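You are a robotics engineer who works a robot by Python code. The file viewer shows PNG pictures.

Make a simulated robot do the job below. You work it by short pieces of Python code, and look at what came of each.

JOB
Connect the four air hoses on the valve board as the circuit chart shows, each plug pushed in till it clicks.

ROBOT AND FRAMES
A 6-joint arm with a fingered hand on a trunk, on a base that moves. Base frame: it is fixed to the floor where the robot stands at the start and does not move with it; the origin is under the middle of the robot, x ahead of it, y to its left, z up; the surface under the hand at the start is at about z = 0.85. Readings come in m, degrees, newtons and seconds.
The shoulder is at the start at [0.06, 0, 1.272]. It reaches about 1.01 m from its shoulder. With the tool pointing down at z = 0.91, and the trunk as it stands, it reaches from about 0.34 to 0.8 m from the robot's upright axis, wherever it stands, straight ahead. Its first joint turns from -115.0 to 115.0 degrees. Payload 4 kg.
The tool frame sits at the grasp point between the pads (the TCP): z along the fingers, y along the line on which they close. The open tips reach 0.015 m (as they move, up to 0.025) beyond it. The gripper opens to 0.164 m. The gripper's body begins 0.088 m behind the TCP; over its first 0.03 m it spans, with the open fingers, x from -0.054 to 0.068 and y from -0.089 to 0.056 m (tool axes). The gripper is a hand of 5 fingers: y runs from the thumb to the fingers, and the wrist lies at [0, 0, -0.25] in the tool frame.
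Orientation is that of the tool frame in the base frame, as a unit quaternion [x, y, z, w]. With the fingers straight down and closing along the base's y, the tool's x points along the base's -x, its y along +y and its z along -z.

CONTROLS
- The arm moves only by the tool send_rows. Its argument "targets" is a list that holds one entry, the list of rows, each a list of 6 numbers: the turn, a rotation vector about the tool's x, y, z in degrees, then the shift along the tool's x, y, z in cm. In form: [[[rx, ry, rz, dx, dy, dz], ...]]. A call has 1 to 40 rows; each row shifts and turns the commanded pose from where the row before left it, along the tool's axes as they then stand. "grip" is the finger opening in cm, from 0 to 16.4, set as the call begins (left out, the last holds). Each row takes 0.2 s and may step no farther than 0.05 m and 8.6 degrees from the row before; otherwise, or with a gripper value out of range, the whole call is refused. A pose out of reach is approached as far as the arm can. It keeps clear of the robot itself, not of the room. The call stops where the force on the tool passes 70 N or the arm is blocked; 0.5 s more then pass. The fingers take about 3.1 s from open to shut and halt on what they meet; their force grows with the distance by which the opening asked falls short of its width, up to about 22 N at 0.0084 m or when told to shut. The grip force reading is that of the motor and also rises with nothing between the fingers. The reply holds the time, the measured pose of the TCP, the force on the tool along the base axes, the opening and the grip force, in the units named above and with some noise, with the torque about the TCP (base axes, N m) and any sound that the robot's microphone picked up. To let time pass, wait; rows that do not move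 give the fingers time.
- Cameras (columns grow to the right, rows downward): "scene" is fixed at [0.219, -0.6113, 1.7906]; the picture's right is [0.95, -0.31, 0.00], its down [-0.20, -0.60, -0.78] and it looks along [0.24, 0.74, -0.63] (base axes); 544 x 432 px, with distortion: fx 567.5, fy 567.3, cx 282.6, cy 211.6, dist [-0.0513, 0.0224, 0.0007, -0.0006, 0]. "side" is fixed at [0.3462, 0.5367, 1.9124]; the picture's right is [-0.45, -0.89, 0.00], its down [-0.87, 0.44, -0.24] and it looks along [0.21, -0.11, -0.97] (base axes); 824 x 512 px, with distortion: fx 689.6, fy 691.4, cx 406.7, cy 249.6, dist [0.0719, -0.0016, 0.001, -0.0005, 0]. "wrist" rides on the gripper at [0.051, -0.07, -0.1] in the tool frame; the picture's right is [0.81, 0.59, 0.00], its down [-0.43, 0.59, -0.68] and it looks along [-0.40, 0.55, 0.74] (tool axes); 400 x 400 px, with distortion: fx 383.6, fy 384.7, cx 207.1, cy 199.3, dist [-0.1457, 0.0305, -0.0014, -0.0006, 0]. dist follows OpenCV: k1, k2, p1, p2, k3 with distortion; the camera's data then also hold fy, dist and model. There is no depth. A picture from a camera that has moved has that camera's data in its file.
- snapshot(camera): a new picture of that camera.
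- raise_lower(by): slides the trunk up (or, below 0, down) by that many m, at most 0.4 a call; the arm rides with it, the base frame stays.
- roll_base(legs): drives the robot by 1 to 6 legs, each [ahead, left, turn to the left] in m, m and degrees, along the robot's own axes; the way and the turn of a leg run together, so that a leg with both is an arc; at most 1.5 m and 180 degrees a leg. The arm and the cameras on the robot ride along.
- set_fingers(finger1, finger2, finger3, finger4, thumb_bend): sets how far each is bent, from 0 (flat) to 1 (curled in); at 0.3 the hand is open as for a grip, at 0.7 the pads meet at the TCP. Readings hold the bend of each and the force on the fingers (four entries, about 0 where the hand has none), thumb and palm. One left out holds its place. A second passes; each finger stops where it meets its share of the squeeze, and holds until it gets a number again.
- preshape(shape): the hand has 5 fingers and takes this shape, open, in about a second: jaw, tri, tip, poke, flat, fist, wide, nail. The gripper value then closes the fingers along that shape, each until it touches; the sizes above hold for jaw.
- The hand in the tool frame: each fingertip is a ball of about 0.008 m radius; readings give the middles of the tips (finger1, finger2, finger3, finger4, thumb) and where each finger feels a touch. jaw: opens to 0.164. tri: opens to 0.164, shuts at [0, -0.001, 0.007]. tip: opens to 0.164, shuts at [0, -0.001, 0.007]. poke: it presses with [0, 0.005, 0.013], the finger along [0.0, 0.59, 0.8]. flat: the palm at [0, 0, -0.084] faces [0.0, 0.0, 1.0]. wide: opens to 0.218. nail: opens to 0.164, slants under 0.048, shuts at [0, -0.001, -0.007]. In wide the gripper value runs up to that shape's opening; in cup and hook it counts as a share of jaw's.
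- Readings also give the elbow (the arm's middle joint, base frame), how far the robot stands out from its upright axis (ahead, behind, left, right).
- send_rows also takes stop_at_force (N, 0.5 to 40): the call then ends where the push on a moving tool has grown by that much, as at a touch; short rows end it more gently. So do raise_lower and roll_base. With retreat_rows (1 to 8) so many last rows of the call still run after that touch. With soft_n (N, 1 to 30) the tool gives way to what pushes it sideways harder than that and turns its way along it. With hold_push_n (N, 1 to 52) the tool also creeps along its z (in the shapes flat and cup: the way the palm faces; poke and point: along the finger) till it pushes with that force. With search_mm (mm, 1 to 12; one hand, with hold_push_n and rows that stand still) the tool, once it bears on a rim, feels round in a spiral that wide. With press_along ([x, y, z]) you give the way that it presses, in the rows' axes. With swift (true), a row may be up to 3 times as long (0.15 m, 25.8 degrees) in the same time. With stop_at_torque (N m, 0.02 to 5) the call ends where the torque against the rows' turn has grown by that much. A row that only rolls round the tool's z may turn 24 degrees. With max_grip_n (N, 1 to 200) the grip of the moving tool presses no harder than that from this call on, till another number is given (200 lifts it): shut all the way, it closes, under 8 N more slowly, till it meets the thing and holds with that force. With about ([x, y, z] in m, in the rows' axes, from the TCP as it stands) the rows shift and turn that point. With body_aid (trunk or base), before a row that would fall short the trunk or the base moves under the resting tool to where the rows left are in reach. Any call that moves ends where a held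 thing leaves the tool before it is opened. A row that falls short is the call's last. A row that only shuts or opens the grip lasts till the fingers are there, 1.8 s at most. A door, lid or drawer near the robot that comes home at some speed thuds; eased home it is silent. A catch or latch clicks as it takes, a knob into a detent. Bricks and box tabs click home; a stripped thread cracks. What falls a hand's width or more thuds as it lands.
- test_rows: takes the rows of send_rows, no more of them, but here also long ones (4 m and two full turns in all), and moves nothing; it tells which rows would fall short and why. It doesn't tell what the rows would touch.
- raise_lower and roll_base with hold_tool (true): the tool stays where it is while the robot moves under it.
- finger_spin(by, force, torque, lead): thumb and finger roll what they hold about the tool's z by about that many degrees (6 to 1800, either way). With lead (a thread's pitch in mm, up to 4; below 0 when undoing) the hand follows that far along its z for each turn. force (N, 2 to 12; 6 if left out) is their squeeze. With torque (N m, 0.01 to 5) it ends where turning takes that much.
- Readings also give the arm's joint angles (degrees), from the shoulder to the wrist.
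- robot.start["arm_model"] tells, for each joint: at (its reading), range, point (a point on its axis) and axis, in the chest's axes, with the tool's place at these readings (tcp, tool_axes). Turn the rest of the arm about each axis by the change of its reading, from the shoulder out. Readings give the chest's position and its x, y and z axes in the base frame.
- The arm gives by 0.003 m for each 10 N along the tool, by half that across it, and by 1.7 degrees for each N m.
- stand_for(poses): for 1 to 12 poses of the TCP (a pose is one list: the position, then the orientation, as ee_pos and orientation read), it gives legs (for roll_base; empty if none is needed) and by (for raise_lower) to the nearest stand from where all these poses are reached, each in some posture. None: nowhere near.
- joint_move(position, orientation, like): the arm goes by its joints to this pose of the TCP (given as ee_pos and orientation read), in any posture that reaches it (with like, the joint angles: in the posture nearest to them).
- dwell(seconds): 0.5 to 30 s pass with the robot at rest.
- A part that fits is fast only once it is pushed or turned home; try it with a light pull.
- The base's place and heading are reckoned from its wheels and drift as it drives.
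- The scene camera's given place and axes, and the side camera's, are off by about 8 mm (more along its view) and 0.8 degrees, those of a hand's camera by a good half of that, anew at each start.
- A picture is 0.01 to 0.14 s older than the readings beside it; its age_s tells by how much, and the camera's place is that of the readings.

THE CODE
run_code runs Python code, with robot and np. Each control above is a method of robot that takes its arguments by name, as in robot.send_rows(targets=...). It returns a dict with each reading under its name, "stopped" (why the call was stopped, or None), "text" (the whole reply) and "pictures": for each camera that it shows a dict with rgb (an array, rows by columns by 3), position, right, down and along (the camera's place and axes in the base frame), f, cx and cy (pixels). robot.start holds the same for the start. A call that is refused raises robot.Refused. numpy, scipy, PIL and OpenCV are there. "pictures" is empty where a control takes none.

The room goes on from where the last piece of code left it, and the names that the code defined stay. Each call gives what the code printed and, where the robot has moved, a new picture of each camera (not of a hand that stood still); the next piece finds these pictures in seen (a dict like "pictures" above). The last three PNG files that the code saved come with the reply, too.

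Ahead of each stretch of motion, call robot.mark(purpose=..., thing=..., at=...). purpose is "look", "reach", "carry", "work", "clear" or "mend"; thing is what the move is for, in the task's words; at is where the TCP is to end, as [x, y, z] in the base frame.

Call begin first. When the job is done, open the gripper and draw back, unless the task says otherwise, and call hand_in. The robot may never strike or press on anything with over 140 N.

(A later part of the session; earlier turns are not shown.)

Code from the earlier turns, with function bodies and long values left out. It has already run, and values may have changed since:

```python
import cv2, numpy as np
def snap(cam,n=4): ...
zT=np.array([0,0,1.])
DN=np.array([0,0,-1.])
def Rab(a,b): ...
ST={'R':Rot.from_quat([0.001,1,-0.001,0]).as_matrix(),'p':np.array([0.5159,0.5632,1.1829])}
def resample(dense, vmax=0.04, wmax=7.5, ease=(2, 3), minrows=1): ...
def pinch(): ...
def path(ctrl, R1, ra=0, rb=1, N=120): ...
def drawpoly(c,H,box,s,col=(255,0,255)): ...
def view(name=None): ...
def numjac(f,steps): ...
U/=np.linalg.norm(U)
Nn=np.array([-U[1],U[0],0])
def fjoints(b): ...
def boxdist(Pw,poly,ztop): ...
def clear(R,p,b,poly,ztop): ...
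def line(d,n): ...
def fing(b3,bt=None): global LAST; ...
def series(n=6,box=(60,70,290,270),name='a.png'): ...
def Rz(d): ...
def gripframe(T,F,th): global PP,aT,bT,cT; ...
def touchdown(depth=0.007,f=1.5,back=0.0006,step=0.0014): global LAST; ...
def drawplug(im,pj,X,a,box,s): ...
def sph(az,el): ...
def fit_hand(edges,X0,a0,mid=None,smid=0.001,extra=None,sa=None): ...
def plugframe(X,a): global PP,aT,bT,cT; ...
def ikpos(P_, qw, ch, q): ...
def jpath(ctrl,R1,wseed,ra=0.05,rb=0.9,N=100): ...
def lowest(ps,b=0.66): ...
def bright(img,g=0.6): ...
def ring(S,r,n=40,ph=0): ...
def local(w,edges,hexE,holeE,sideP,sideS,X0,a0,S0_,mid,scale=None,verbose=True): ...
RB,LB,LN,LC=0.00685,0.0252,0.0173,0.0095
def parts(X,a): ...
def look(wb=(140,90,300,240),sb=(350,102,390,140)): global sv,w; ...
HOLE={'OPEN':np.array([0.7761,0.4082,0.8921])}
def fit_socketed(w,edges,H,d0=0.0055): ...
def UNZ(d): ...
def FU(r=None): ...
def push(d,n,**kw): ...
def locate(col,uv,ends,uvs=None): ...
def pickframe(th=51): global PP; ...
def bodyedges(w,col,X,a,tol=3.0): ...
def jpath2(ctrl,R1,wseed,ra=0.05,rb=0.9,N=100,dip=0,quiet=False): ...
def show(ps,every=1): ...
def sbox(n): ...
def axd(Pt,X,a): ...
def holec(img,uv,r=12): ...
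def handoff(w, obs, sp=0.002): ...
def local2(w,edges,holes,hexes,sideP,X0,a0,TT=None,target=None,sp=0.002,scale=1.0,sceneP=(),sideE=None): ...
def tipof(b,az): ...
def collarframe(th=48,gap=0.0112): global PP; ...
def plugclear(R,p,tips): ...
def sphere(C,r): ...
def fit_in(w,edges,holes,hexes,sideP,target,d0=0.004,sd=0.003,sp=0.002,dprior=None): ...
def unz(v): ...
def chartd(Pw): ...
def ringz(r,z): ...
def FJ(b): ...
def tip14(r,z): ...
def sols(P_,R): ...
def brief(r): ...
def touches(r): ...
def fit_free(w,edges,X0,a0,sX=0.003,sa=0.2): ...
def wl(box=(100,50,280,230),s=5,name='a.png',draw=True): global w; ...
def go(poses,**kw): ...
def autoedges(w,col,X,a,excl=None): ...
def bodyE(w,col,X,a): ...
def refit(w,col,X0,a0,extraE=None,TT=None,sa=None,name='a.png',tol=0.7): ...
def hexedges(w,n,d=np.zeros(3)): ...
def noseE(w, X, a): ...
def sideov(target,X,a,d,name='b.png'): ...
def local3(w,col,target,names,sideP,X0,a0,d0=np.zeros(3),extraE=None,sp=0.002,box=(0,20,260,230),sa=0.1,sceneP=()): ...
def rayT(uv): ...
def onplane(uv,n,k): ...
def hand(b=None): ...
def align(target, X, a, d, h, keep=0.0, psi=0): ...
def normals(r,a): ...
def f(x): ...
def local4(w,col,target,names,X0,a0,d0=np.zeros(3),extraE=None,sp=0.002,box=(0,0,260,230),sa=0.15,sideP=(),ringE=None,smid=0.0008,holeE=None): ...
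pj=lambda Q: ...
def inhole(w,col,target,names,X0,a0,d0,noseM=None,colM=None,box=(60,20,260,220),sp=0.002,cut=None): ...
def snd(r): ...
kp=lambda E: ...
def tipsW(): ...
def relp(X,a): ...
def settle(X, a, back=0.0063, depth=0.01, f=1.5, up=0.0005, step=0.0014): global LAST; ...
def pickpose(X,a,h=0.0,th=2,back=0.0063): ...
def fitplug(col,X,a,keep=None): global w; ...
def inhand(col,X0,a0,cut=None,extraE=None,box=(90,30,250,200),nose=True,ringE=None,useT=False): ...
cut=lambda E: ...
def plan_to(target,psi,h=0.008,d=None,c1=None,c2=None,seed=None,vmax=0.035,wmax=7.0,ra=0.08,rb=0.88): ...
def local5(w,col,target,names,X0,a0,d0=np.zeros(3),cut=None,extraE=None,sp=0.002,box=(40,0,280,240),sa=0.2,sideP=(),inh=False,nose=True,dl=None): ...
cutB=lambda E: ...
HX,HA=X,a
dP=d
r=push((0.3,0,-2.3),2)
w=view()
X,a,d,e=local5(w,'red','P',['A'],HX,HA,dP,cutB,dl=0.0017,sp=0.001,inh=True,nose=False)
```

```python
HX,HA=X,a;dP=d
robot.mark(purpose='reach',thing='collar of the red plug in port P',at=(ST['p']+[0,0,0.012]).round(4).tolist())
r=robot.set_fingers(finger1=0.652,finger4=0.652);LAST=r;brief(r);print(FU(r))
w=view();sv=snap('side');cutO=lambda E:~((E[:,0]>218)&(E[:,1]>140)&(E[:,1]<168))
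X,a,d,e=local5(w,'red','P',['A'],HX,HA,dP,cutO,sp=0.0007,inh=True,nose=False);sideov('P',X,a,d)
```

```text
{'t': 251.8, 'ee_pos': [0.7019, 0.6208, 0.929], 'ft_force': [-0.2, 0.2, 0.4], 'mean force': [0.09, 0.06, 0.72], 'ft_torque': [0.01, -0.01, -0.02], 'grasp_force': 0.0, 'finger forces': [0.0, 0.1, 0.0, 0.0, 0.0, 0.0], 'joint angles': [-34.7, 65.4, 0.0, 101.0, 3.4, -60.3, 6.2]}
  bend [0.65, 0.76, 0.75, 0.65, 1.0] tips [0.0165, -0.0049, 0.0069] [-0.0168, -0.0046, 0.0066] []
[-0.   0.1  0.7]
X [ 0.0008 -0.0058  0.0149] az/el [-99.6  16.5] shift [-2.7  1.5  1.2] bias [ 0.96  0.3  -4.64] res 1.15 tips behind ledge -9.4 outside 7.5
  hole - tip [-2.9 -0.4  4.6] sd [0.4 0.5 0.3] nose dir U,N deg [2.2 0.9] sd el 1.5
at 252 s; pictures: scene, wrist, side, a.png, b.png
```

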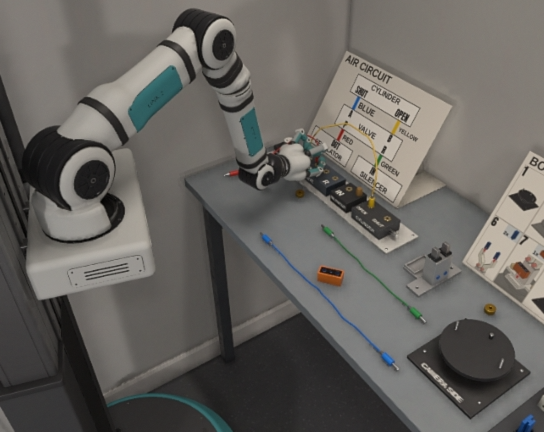

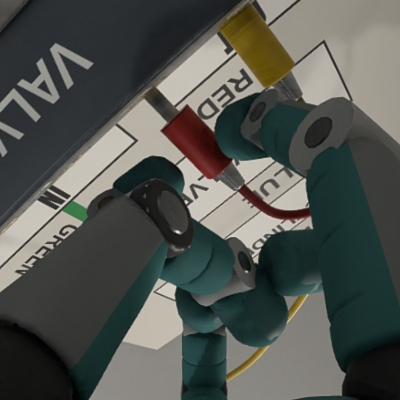

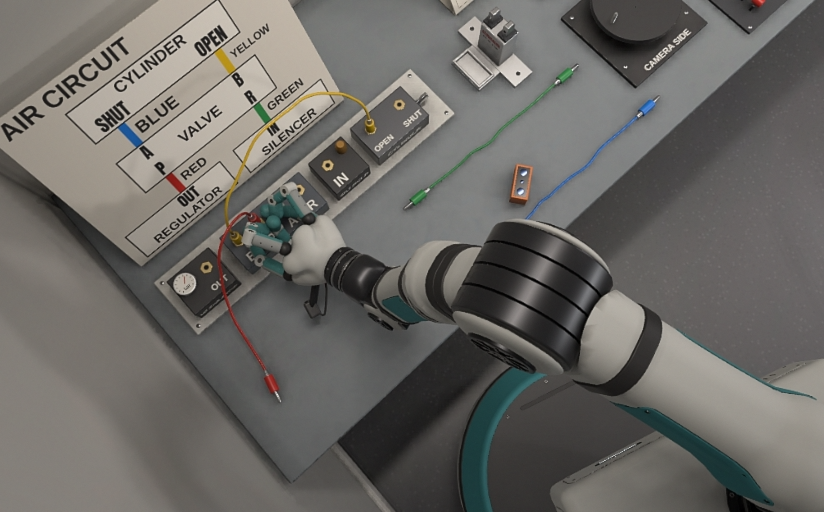

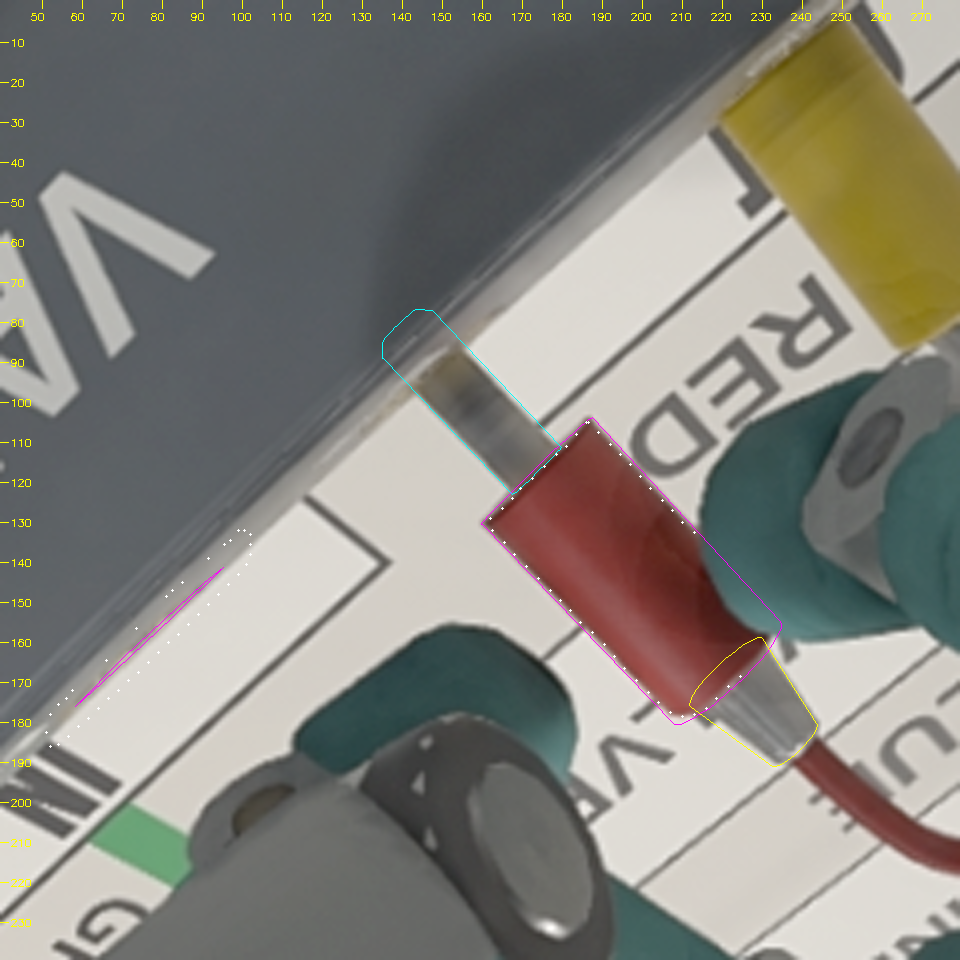

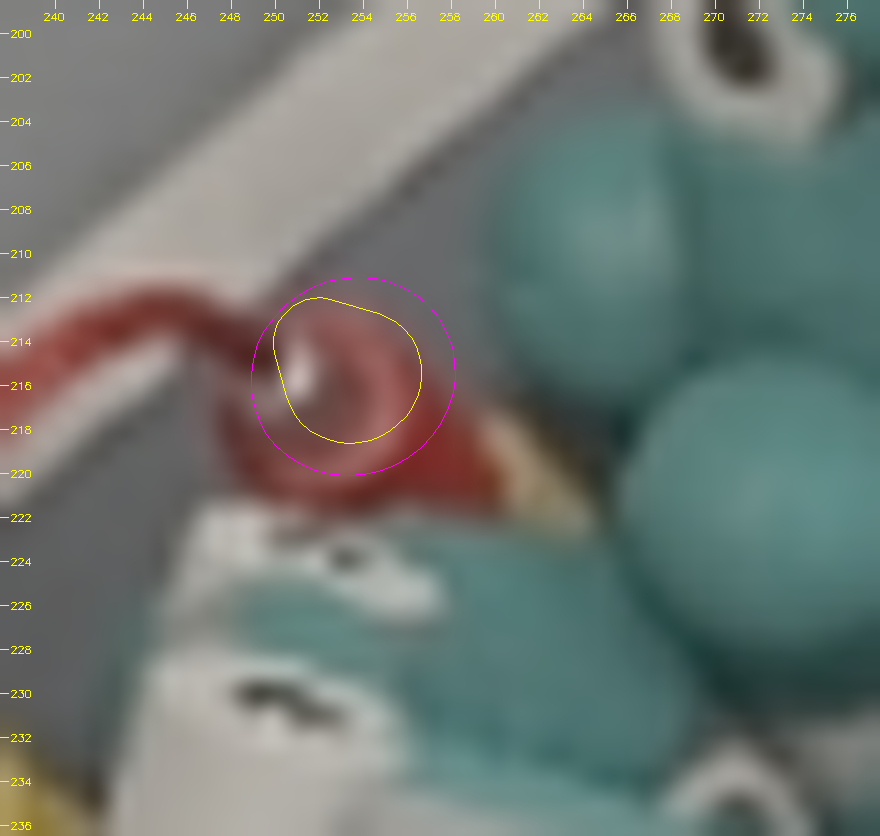

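```python
X,a,d,e=local5(w,'red','P',[],HX,HA,dP,cutO,sp=0.0008,inh=True,nose=False,sideP=[(-LB/2,np.array([252.0,216.7]),0.35)]);sideov('P',X,a,d)
HX,HA=X,a;dP=d
Xw=ST['p']+w['est'][0]@HX;aw=w['est'][0]@HA
PPC=np.array([0,-0.0027,0.003])
def collarpose(Xw,aw,psi,th=21,back=0.0063):
    plugframe(PPC,sph(np.radians(-90),np.radians(th)));return Xw-aw*(LB/2+back),Rab(DN,Rz(psi)@Nn)
P1,R1=collarpose(Xw,aw,15)
ps=resample(path([P1],R1),vmax=0.006,wmax=5,ease=(1,1));show(ps)
def gaps(ps,Xw,aw,others=()):
    T=np.array(LAST['fingertips'])[[0,3]]
    for R,p in ps:
        o=[]
        for t in p+T@R.T:
            k=(Xw-t)@aw-LB/2;rr=np.linalg.norm((t-Xw)-aw*((t-Xw)@aw));o.append(round((np.hypot(max(k,0),max(rr-RB,0))-0.007)*1e3,1))
        H=np.concatenate(list(hand(0.65).values()))@R.T+p
        for n in others:
            c=HOLE[n]+dP;rr=np.linalg.norm((H-c)[:,:2],axis=1);o.append((n,round(float(np.min(np.hypot(np.maximum(rr-RB,0),np.maximum(H[:,2]-c[2]-0.03,0)))-0.0095)*1e3,1)))
        print(o)
gaps(ps,Xw,aw,['B']);print(unz(P1-pinch()))
```

```text
X [ 0.0008 -0.0059  0.0148] az/el [-99.9  16.4] shift [0.1 1.6 0.3] bias [0.96 0.3  0.  ] res 0.2 tips behind ledge -9.4 outside 7.4
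  hole - tip [-0.2 -0.2  3.7] sd [0.3 0.4 0.8] nose dir U,N deg [2.6 0.8] sd el 0.8
0 [ 0.104 -0.007] 0.927 a [-0.11  0.04 -0.99] z [-0.25  0.92 -0.29] 0.024 [-35.  65. 100.   4. -59.   5.]
1 [ 0.102 -0.004] 0.931 a [-0.07  0.03 -1.  ] z [-0.25  0.92 -0.32] 0.029 [-35.  64. 100.   4. -56.   2.]
2 [ 0.1   -0.001] 0.935 a [-0.02  0.01 -1.  ] z [-0.24  0.91 -0.35] 0.035 [-35.  63. 100.   4. -53.  -0.]
3 [0.1 0. ] 0.937 a [ 0. -0. -1.] z [-0.24  0.9  -0.36] 0.038 [-35.  62. 100.   4. -51.  -1.]
[np.float64(2.4), np.float64(4.8), ('B', 9.2)]
[np.float64(2.2), np.float64(3.6), ('B', 7.2)]
[np.float64(2.8), np.float64(3.0), ('B', 6.4)]
[np.float64(3.7), np.float64(3.3), ('B', 6.4)]
[-4.7  9.5 12.6]
at 252 s; pictures: a.png, b.png
```

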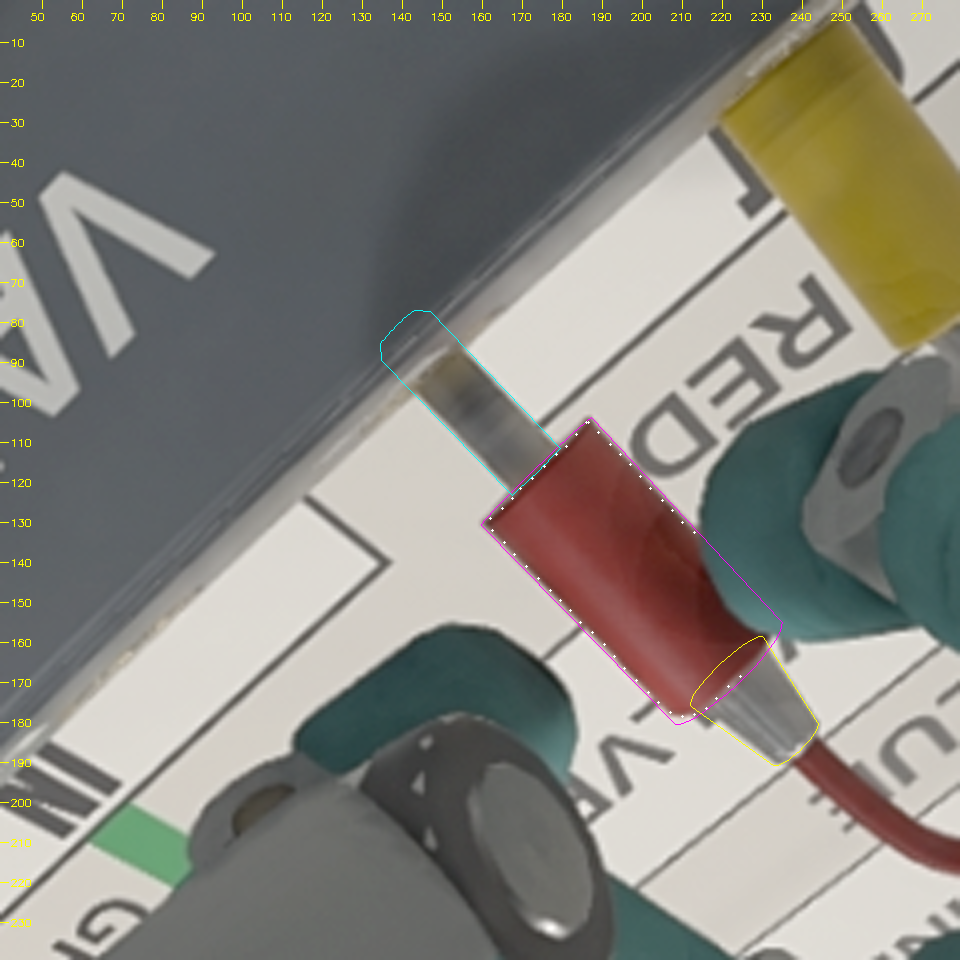

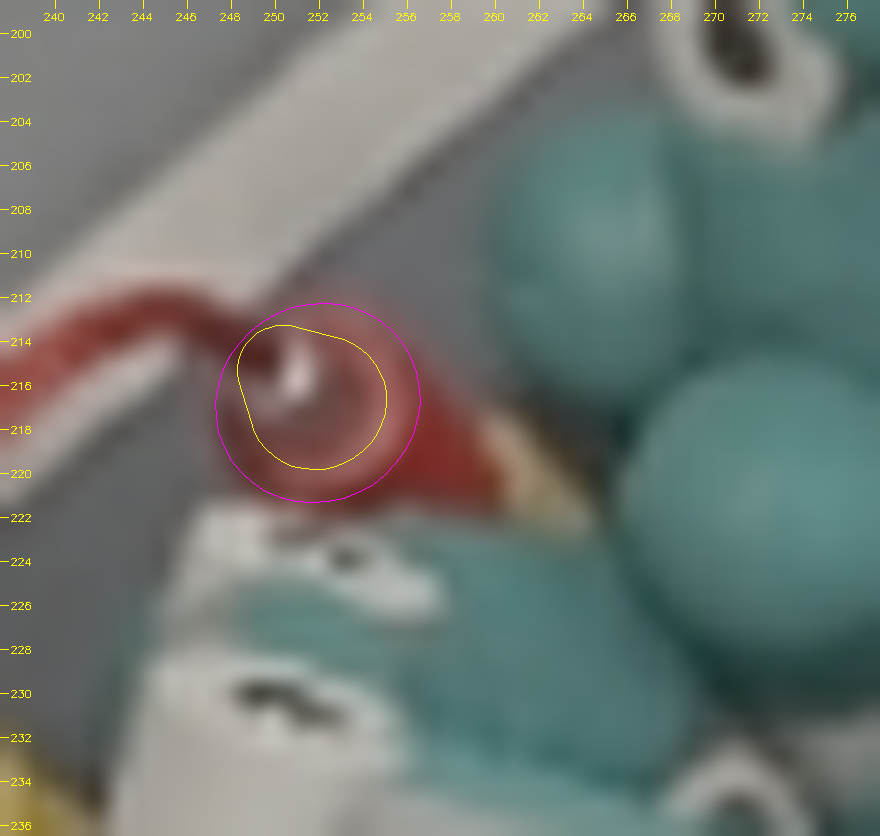

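```python
robot.mark(purpose='reach',thing='collar of the red plug in port P',at=ps[-1][1].round(4).tolist())
r=go(ps,max_grip_n=12);print(FU(r))
w=view();sv=snap('side');Rt=w['est'][0];X0=Rt.T@(Xw-ST['p']);a0=Rt.T@aw
X,a,d,e=local5(w,'red','P',['A'],X0,a0,dP,None,sp=0.001,inh=True,nose=False,sa=0.03);sideov('P',X,a,d)
def relc(X,a):
    b=zT-a*(a@zT);b/=np.linalg.norm(b);m=X-PPC;print('PPC behind ledge %.1f, axis outside %.1f, side(x) %.1f'%((m@a-LB/2)*1e3,m@b*1e3,-m@np.cross(a,b)*1e3))
relc(X,a)
```

```text
{'t': 253.1, 'ee_pos': [0.7102, 0.6294, 0.9418], 'ft_force': [0.1, 0.2, 0.9], 'ft_torque': [0.0, 0.03, -0.04], 'grasp_force': 0.1, 'finger forces': [0.0, 0.1, 0.0, 0.0, 0.1, 0.0], 'joint angles': [-35.0, 61.3, 0.0, 101.0, 4.3, -51.5, -1.5]}
  bend [0.65, 0.76, 0.75, 0.65, 1.0] tips [0.0166, -0.0056, 0.0066] [-0.0168, -0.0046, 0.0066] []
read-cmd mm [-0.1  0.9  0.8] deg [-0.15  0.15 -0.04]
[-0.2  0.2  0.9]
X [ 0.0003 -0.0206  0.0087] az/el [-93.1  21.6] shift [-0.8  0.6  1.4] bias [ 1.18  0.3  -0.15] res 0.37 tips behind ledge 2.6 outside -3.8
  hole - tip [-0.3  0.1  4.7] sd [0.3 0.4 0.3] nose dir U,N deg [2.6 1.3] sd el 1.2
PPC behind ledge 6.1, axis outside -1.3, side(x) 1.3
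at 253 s; pictures: scene, wrist, side, a.png, b.png
```

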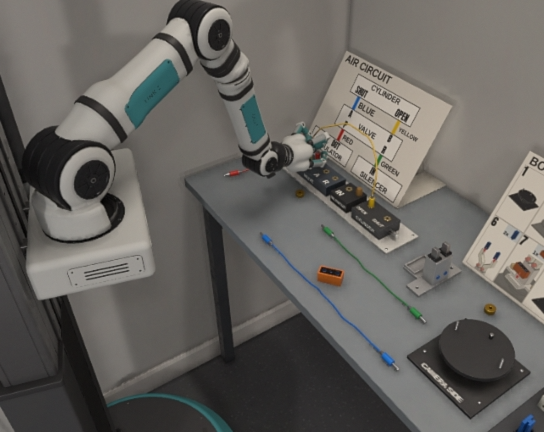

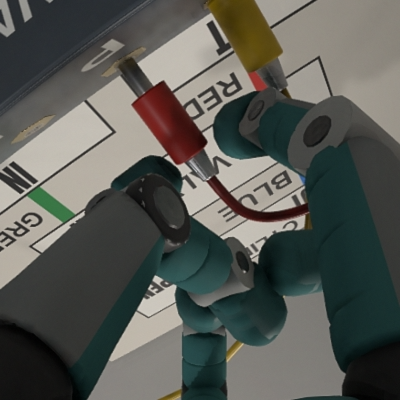

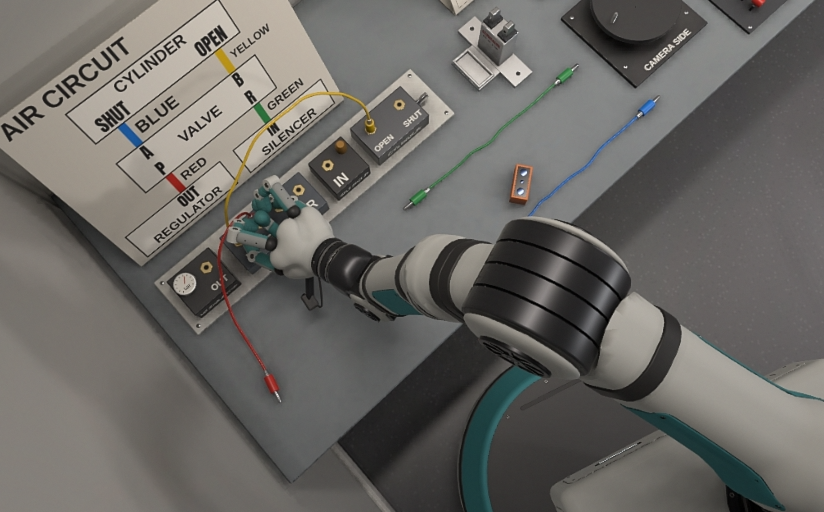

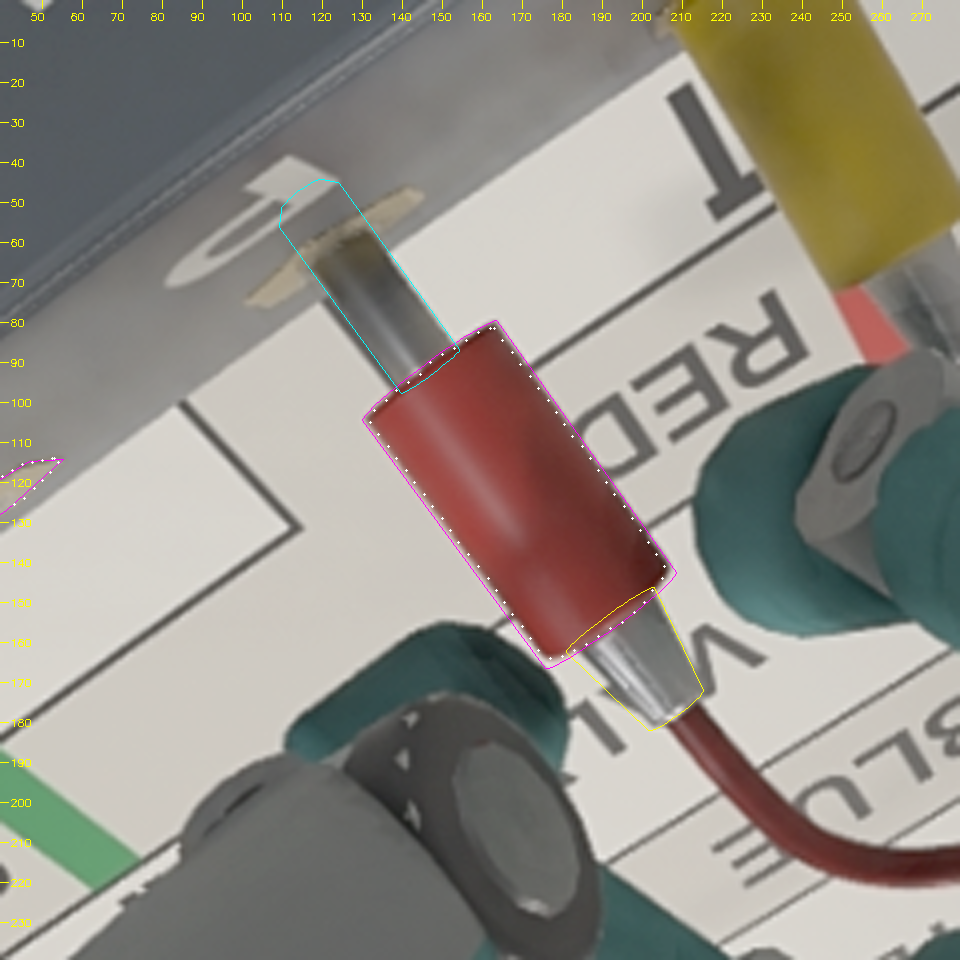

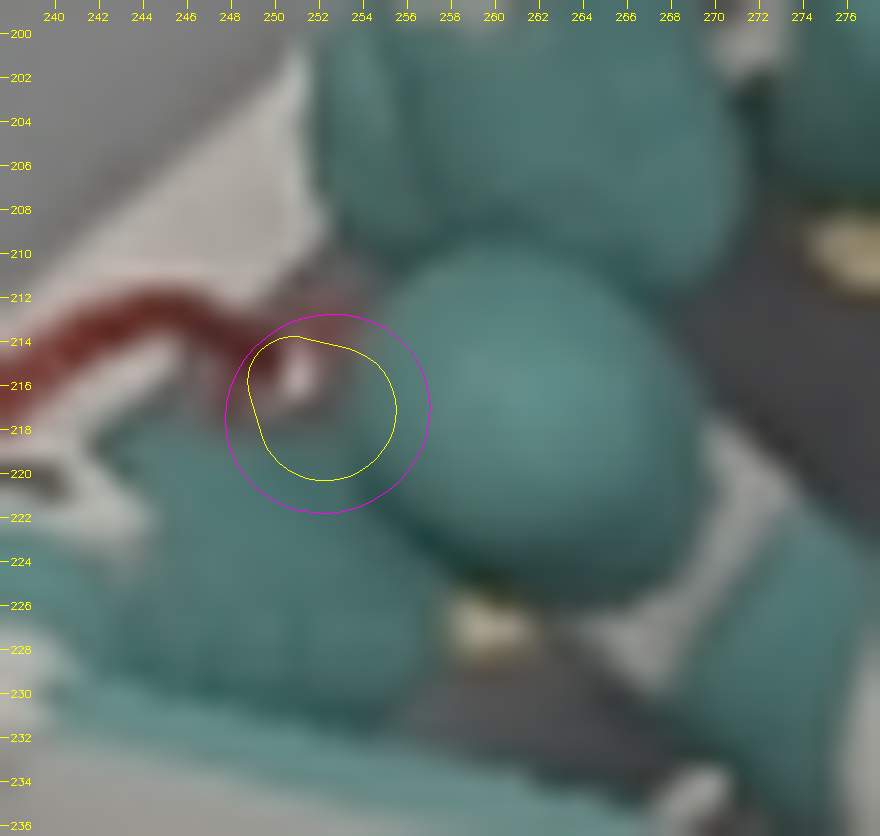

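```python
HX,HA=X,a;dP=d
r=robot.set_fingers(finger1=0.8,finger4=0.8);LAST=r;brief(r);print(FU(r));normals(r,HA)
w=view();cutC=lambda E:~((E[:,0]>198)&(E[:,1]>135))
X,a,d,e=local5(w,'red','P',['A'],HX,HA,dP,cutC,sp=0.0007,inh=True,nose=False,sa=0.05)
```

```text
{'t': 254.2, 'ee_pos': [0.71, 0.6294, 0.9416], 'ft_force': [-0.1, 0.1, -0.5], 'mean force': [0.26, 0.13, -0.22], 'ft_torque': [0.01, 0.01, -0.01], 'grasp_force': 3.2, 'finger forces': [3.5, 0.0, 0.0, 3.3, 0.1, 0.1], 'joint angles': [-35.0, 61.3, 0.0, 101.0, 4.3, -51.5, -1.5]}
  bend [0.71, 0.76, 0.75, 0.71, 1.0] tips [0.0098, -0.0023, 0.0024] [-0.0078, -0.0013, 0.0017] [('touch', [[0.0039, -0.0032, 0.0028], None, None, [-0.0032, -0.0027, 0.0029], None])]
[-0.1  0.3 -0.2]
  f1 force 3.5 touch-tip (a,b,c) mm [ 1.3 -0.1  5.8]
  f4 force 3.3 touch-tip (a,b,c) mm [ 1.5  0.7 -4.7]
X [-0.0002 -0.0203  0.0081] az/el [-93.1  22.2] shift [-0.6  0.6  1. ] bias [ 1.12  0.3  -0.15] res 0.43 tips behind ledge 6.8 outside -1.4
  hole - tip [-0.6  0.   3.8] sd [0.3 0.4 0.3] nose dir U,N deg [2.5 1.9] sd el 1.2
at 254 s; pictures: scene, wrist, side, a.png
```

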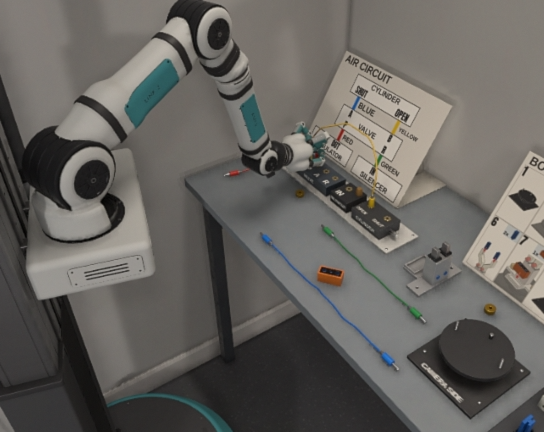

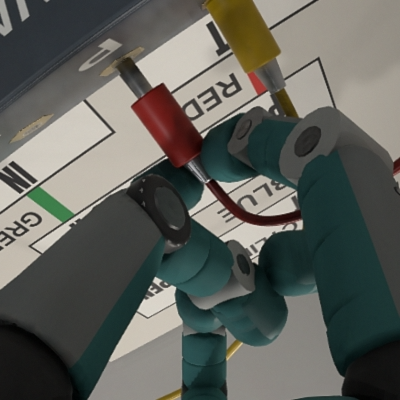

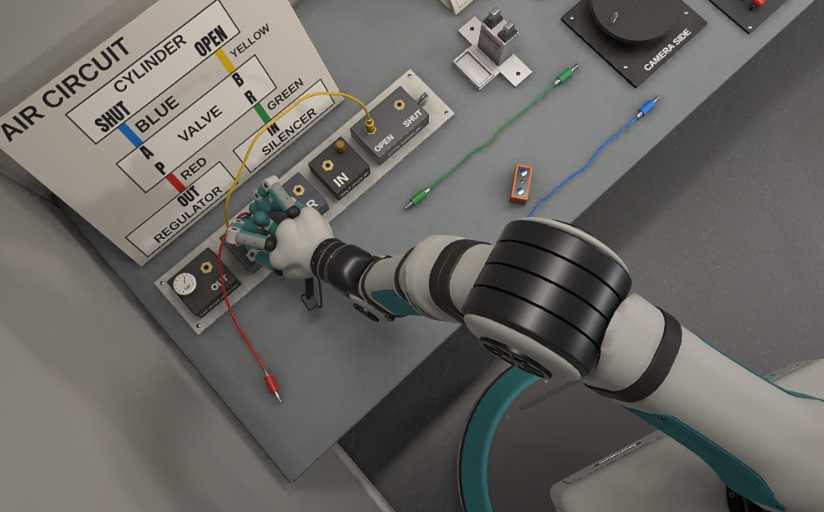

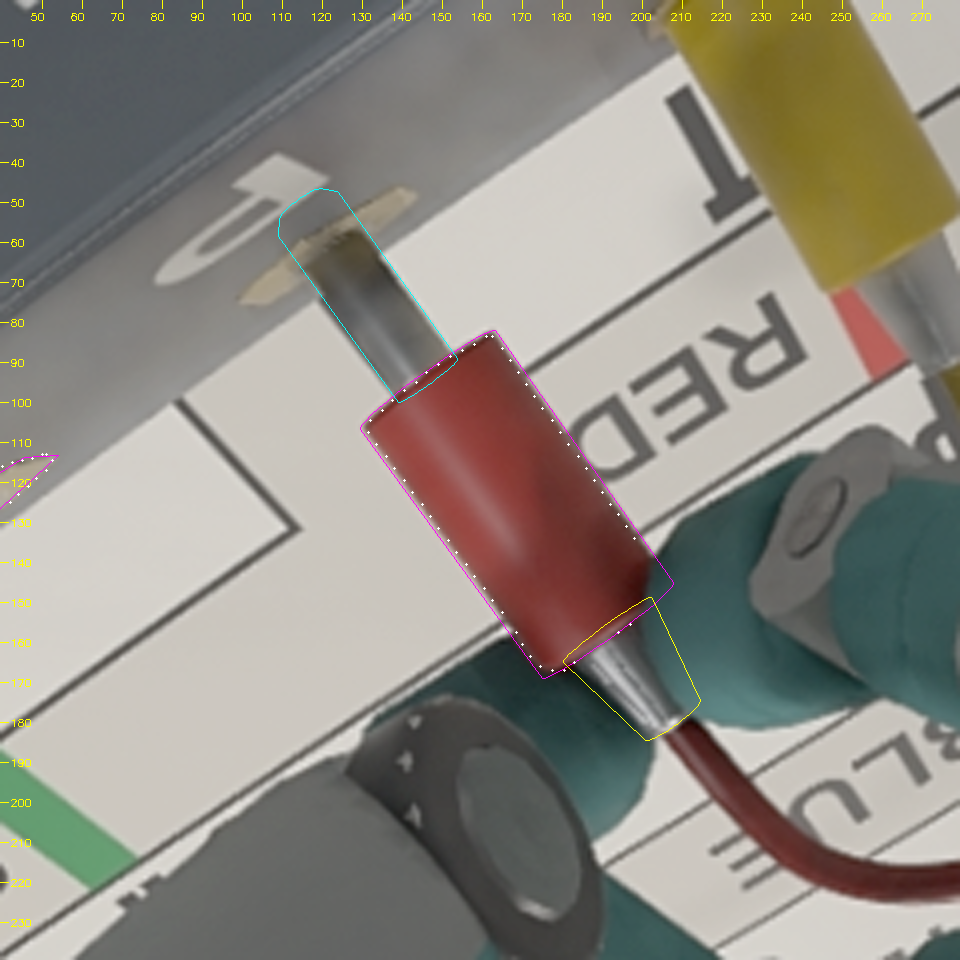

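```python
HX,HA=X,a;dP=d
robot.mark(purpose='work',thing='push the red plug home in port P',at=(ST['p']+[0,0,-0.024]).round(4).tolist())
def pushp(pts,**kw):
    p0=ST['p'].copy();R0=ST['R'].copy();ps=[(R0,p0+(q[0]*U+q[1]*Nn+np.array([0,0,q[2]]))*1e-3) for q in pts];ps+=[ps[-1]]*2
    r=go(ps,**kw);print('F (U,N,z)',FU(r),snd(r));normals(r,HA);return r
r=pushp([(1.0,0.7,-1),(1.8,1.1,-2.5),(1.9,1.0,-4),(2.0,0.8,-6),(2.1,0.5,-8),(2.2,0.2,-10)],max_grip_n=22)
wl((60,20,280,240),4)
```

```text
{'t': 255.9, 'ee_pos': [0.7114, 0.6262, 0.9314], 'ft_force': [-0.6, 0.9, 4.7], 'mean force': [-0.29, 0.15, 3.93], 'ft_torque': [0.0, -0.02, -0.03], 'grasp_force': 4.2, 'finger forces': [4.5, 0.0, 0.1, 4.0, 0.0, 0.1], 'joint angles': [-34.7, 62.9, 0.0, 100.1, 3.9, -52.2, -1.3]}
  bend [0.71, 0.76, 0.75, 0.71, 1.0] tips [0.0095, -0.0011, 0.0025] [-0.0098, -0.0001, 0.0022] [('touch', [[0.0038, -0.0018, 0.0029], None, None, [-0.0033, -0.001, 0.0033], None])]
read-cmd mm [ 0.3 -0.2  0.4] deg [-0.06 -0.08  0.05]
F (U,N,z) [-0.2 -0.2  3.9] []
  f1 force 4.5 touch-tip (a,b,c) mm [ 1.1 -0.   5.7]
  f4 force 4.0 touch-tip (a,b,c) mm [ 0.9  0.8 -6.5]
at 256 s; pictures: scene, wrist, side, a.png
```

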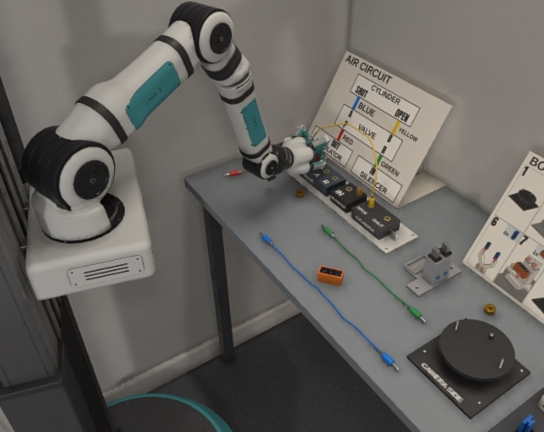

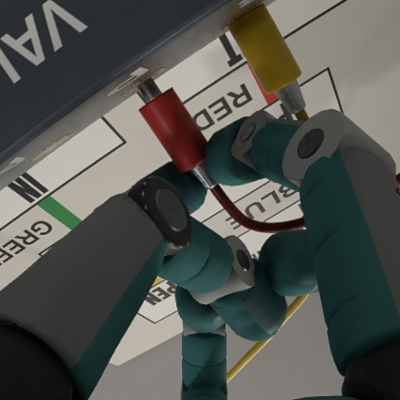

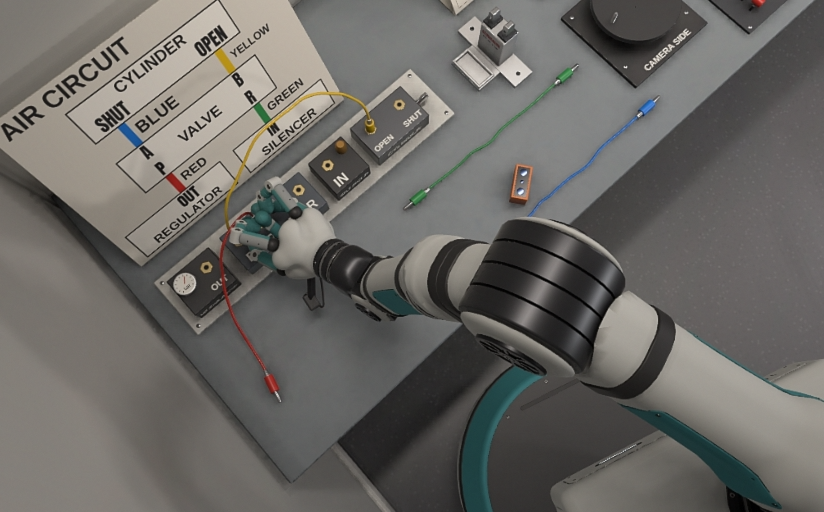

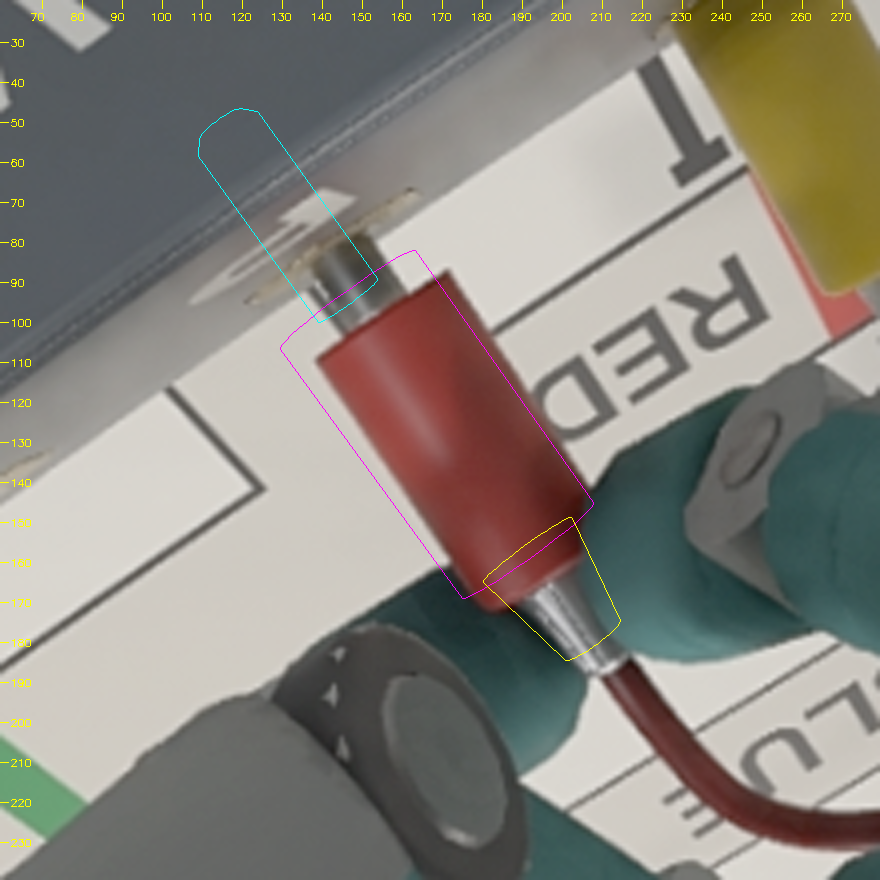

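```python
r=pushp([(0.7*k/9,-2.6*k/9,-15.5*k/9) for k in range(1,10)])
wl((60,20,280,240),4,draw=False)
```

```text
{'t': 258.2, 'ee_pos': [0.7099, 0.6263, 0.9212], 'ft_force': [1.2, 1.4, 10.1], 'mean force': [0.53, 0.6, 9.76], 'ft_torque': [0.03, -0.04, -0.01], 'grasp_force': 6.1, 'finger forces': [6.3, 0.0, 0.1, 6.0, 0.1, 0.0], 'joint angles': [-34.7, 64.7, 0.0, 99.0, 3.8, -53.2, -1.2]}
  bend [0.72, 0.76, 0.75, 0.72, 1.0] tips [0.0093, 0.0028, 0.0016] [-0.0088, 0.0026, 0.0009] [('touch', [[0.0048, 0.001, 0.002], None, None, [-0.0034, 0.0016, 0.0019], None]), ('heard', 'snap')]
read-cmd mm [1.1 1.3 5.7] deg [ 0.14 -0.37  0.05]
F (U,N,z) [-0.4  0.7  9.8] ['heard: snap']
  f1 force 6.3 touch-tip (a,b,c) mm [ 2.  -0.4  4.4]
  f4 force 6.0 touch-tip (a,b,c) mm [ 1.   0.7 -5.4]
at 258 s; pictures: scene, wrist, side, a.png
```

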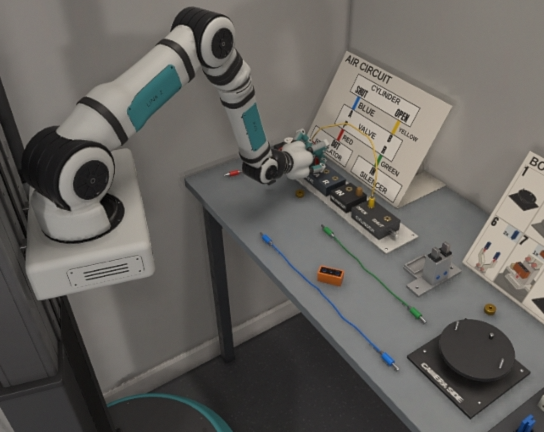

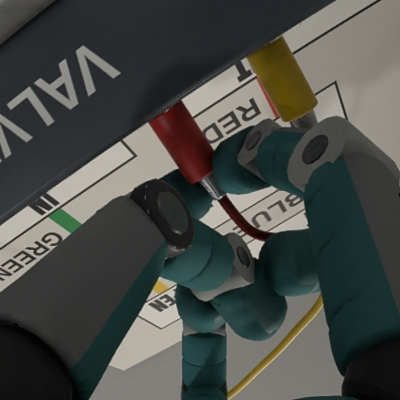

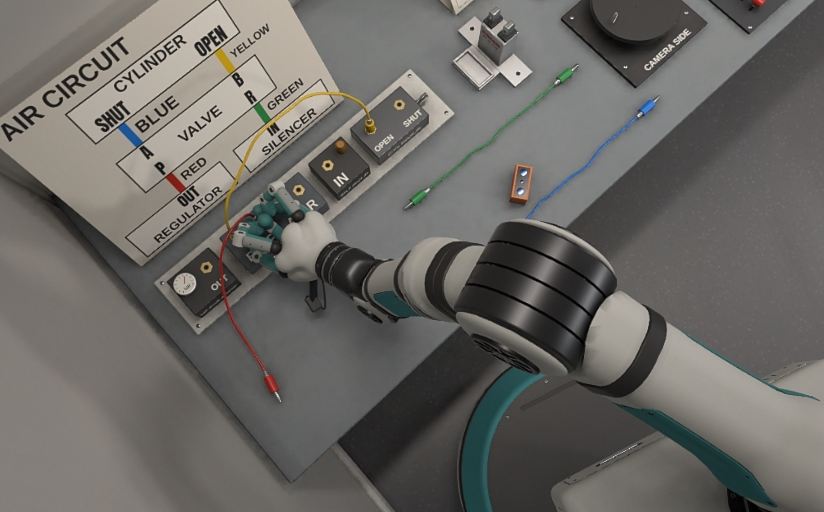

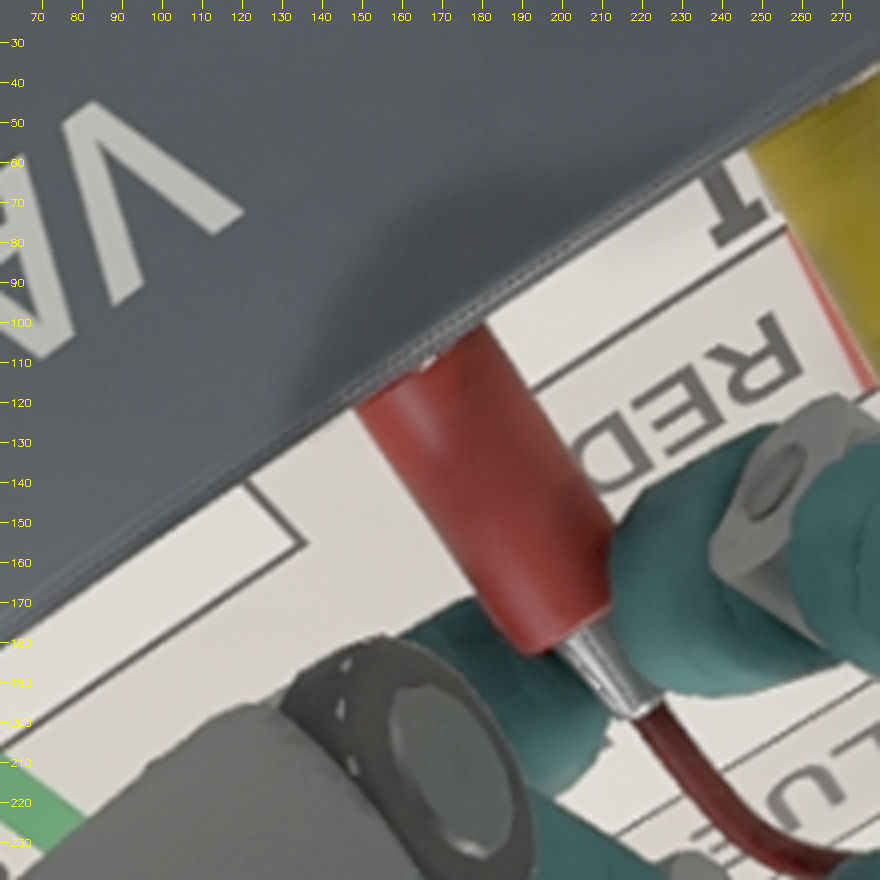

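```python
r=pushp([(0,-0.3,-1.5)]);wl((120,60,290,190),6,name='b.png',draw=False)
robot.mark(purpose='work',thing='light pull on the red plug in port P',at=(ST['p']+[0,0,0.015]).round(4).tolist())
r=pushp([(-0.7*k/5,2.6*k/5,15.5*k/5) for k in range(1,6)])
wl((110,20,290,190),6,draw=False)
```

```text
{'t': 259.0, 'ee_pos': [0.7096, 0.6263, 0.9209], 'ft_force': [0.5, 0.5, 12.1], 'mean force': [0.74, 0.4, 11.41], 'ft_torque': [0.0, -0.03, 0.03], 'grasp_force': 7.0, 'finger forces': [6.7, 0.1, 0.0, 6.9, 0.1, 0.0], 'joint angles': [-34.8, 64.9, 0.0, 99.0, 3.9, -53.4, -1.2]}
  bend [0.72, 0.76, 0.75, 0.72, 1.0] tips [0.0093, 0.0028, 0.0016] [-0.0088, 0.0026, 0.0009] [('touch', [[0.0051, 0.0009, 0.0037], None, None, [-0.0041, 0.0014, 0.0025], None])]
read-cmd mm [1.1 1.4 6.9] deg [ 0.09 -0.27 -0.07]
F (U,N,z) [-0.2  0.8 11.4] []
  f1 force 6.7 touch-tip (a,b,c) mm [2.8 1.1 4.1]
  f4 force 6.9 touch-tip (a,b,c) mm [ 1.5  1.1 -4.8]
{'t': 260.5, 'ee_pos': [0.7099, 0.6259, 0.9279], 'ft_force': [0.2, 0.3, 1.0], 'mean force': [0.98, 0.44, -0.13], 'ft_torque': [-0.03, 0.03, -0.02], 'grasp_force': 3.4, 'finger forces': [3.5, 0.0, 0.0, 3.1, 0.0, 0.1], 'joint angles': [-34.7, 63.2, 0.0, 100.0, 3.9, -52.2, -1.3]}
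  bend [0.7, 0.76, 0.75, 0.71, 1.0] tips [0.0099, -0.0039, 0.0037] [-0.0091, -0.0022, 0.0021] [('touch', [[0.0037, -0.0042, 0.004], None, None, [-0.0032, -0.0035, 0.0029], None])]
read-cmd mm [-0.9 -0.4 -1.6] deg [-0.14 -0.03  0.02]
F (U,N,z) [-0.1  1.1 -0.1] []
  f1 force 3.5 touch-tip (a,b,c) mm [0.7 0.  6.2]
  f4 force 3.1 touch-tip (a,b,c) mm [ 1.2  0.4 -6. ]
at 261 s; pictures: scene, wrist, side, b.png, a.png
```

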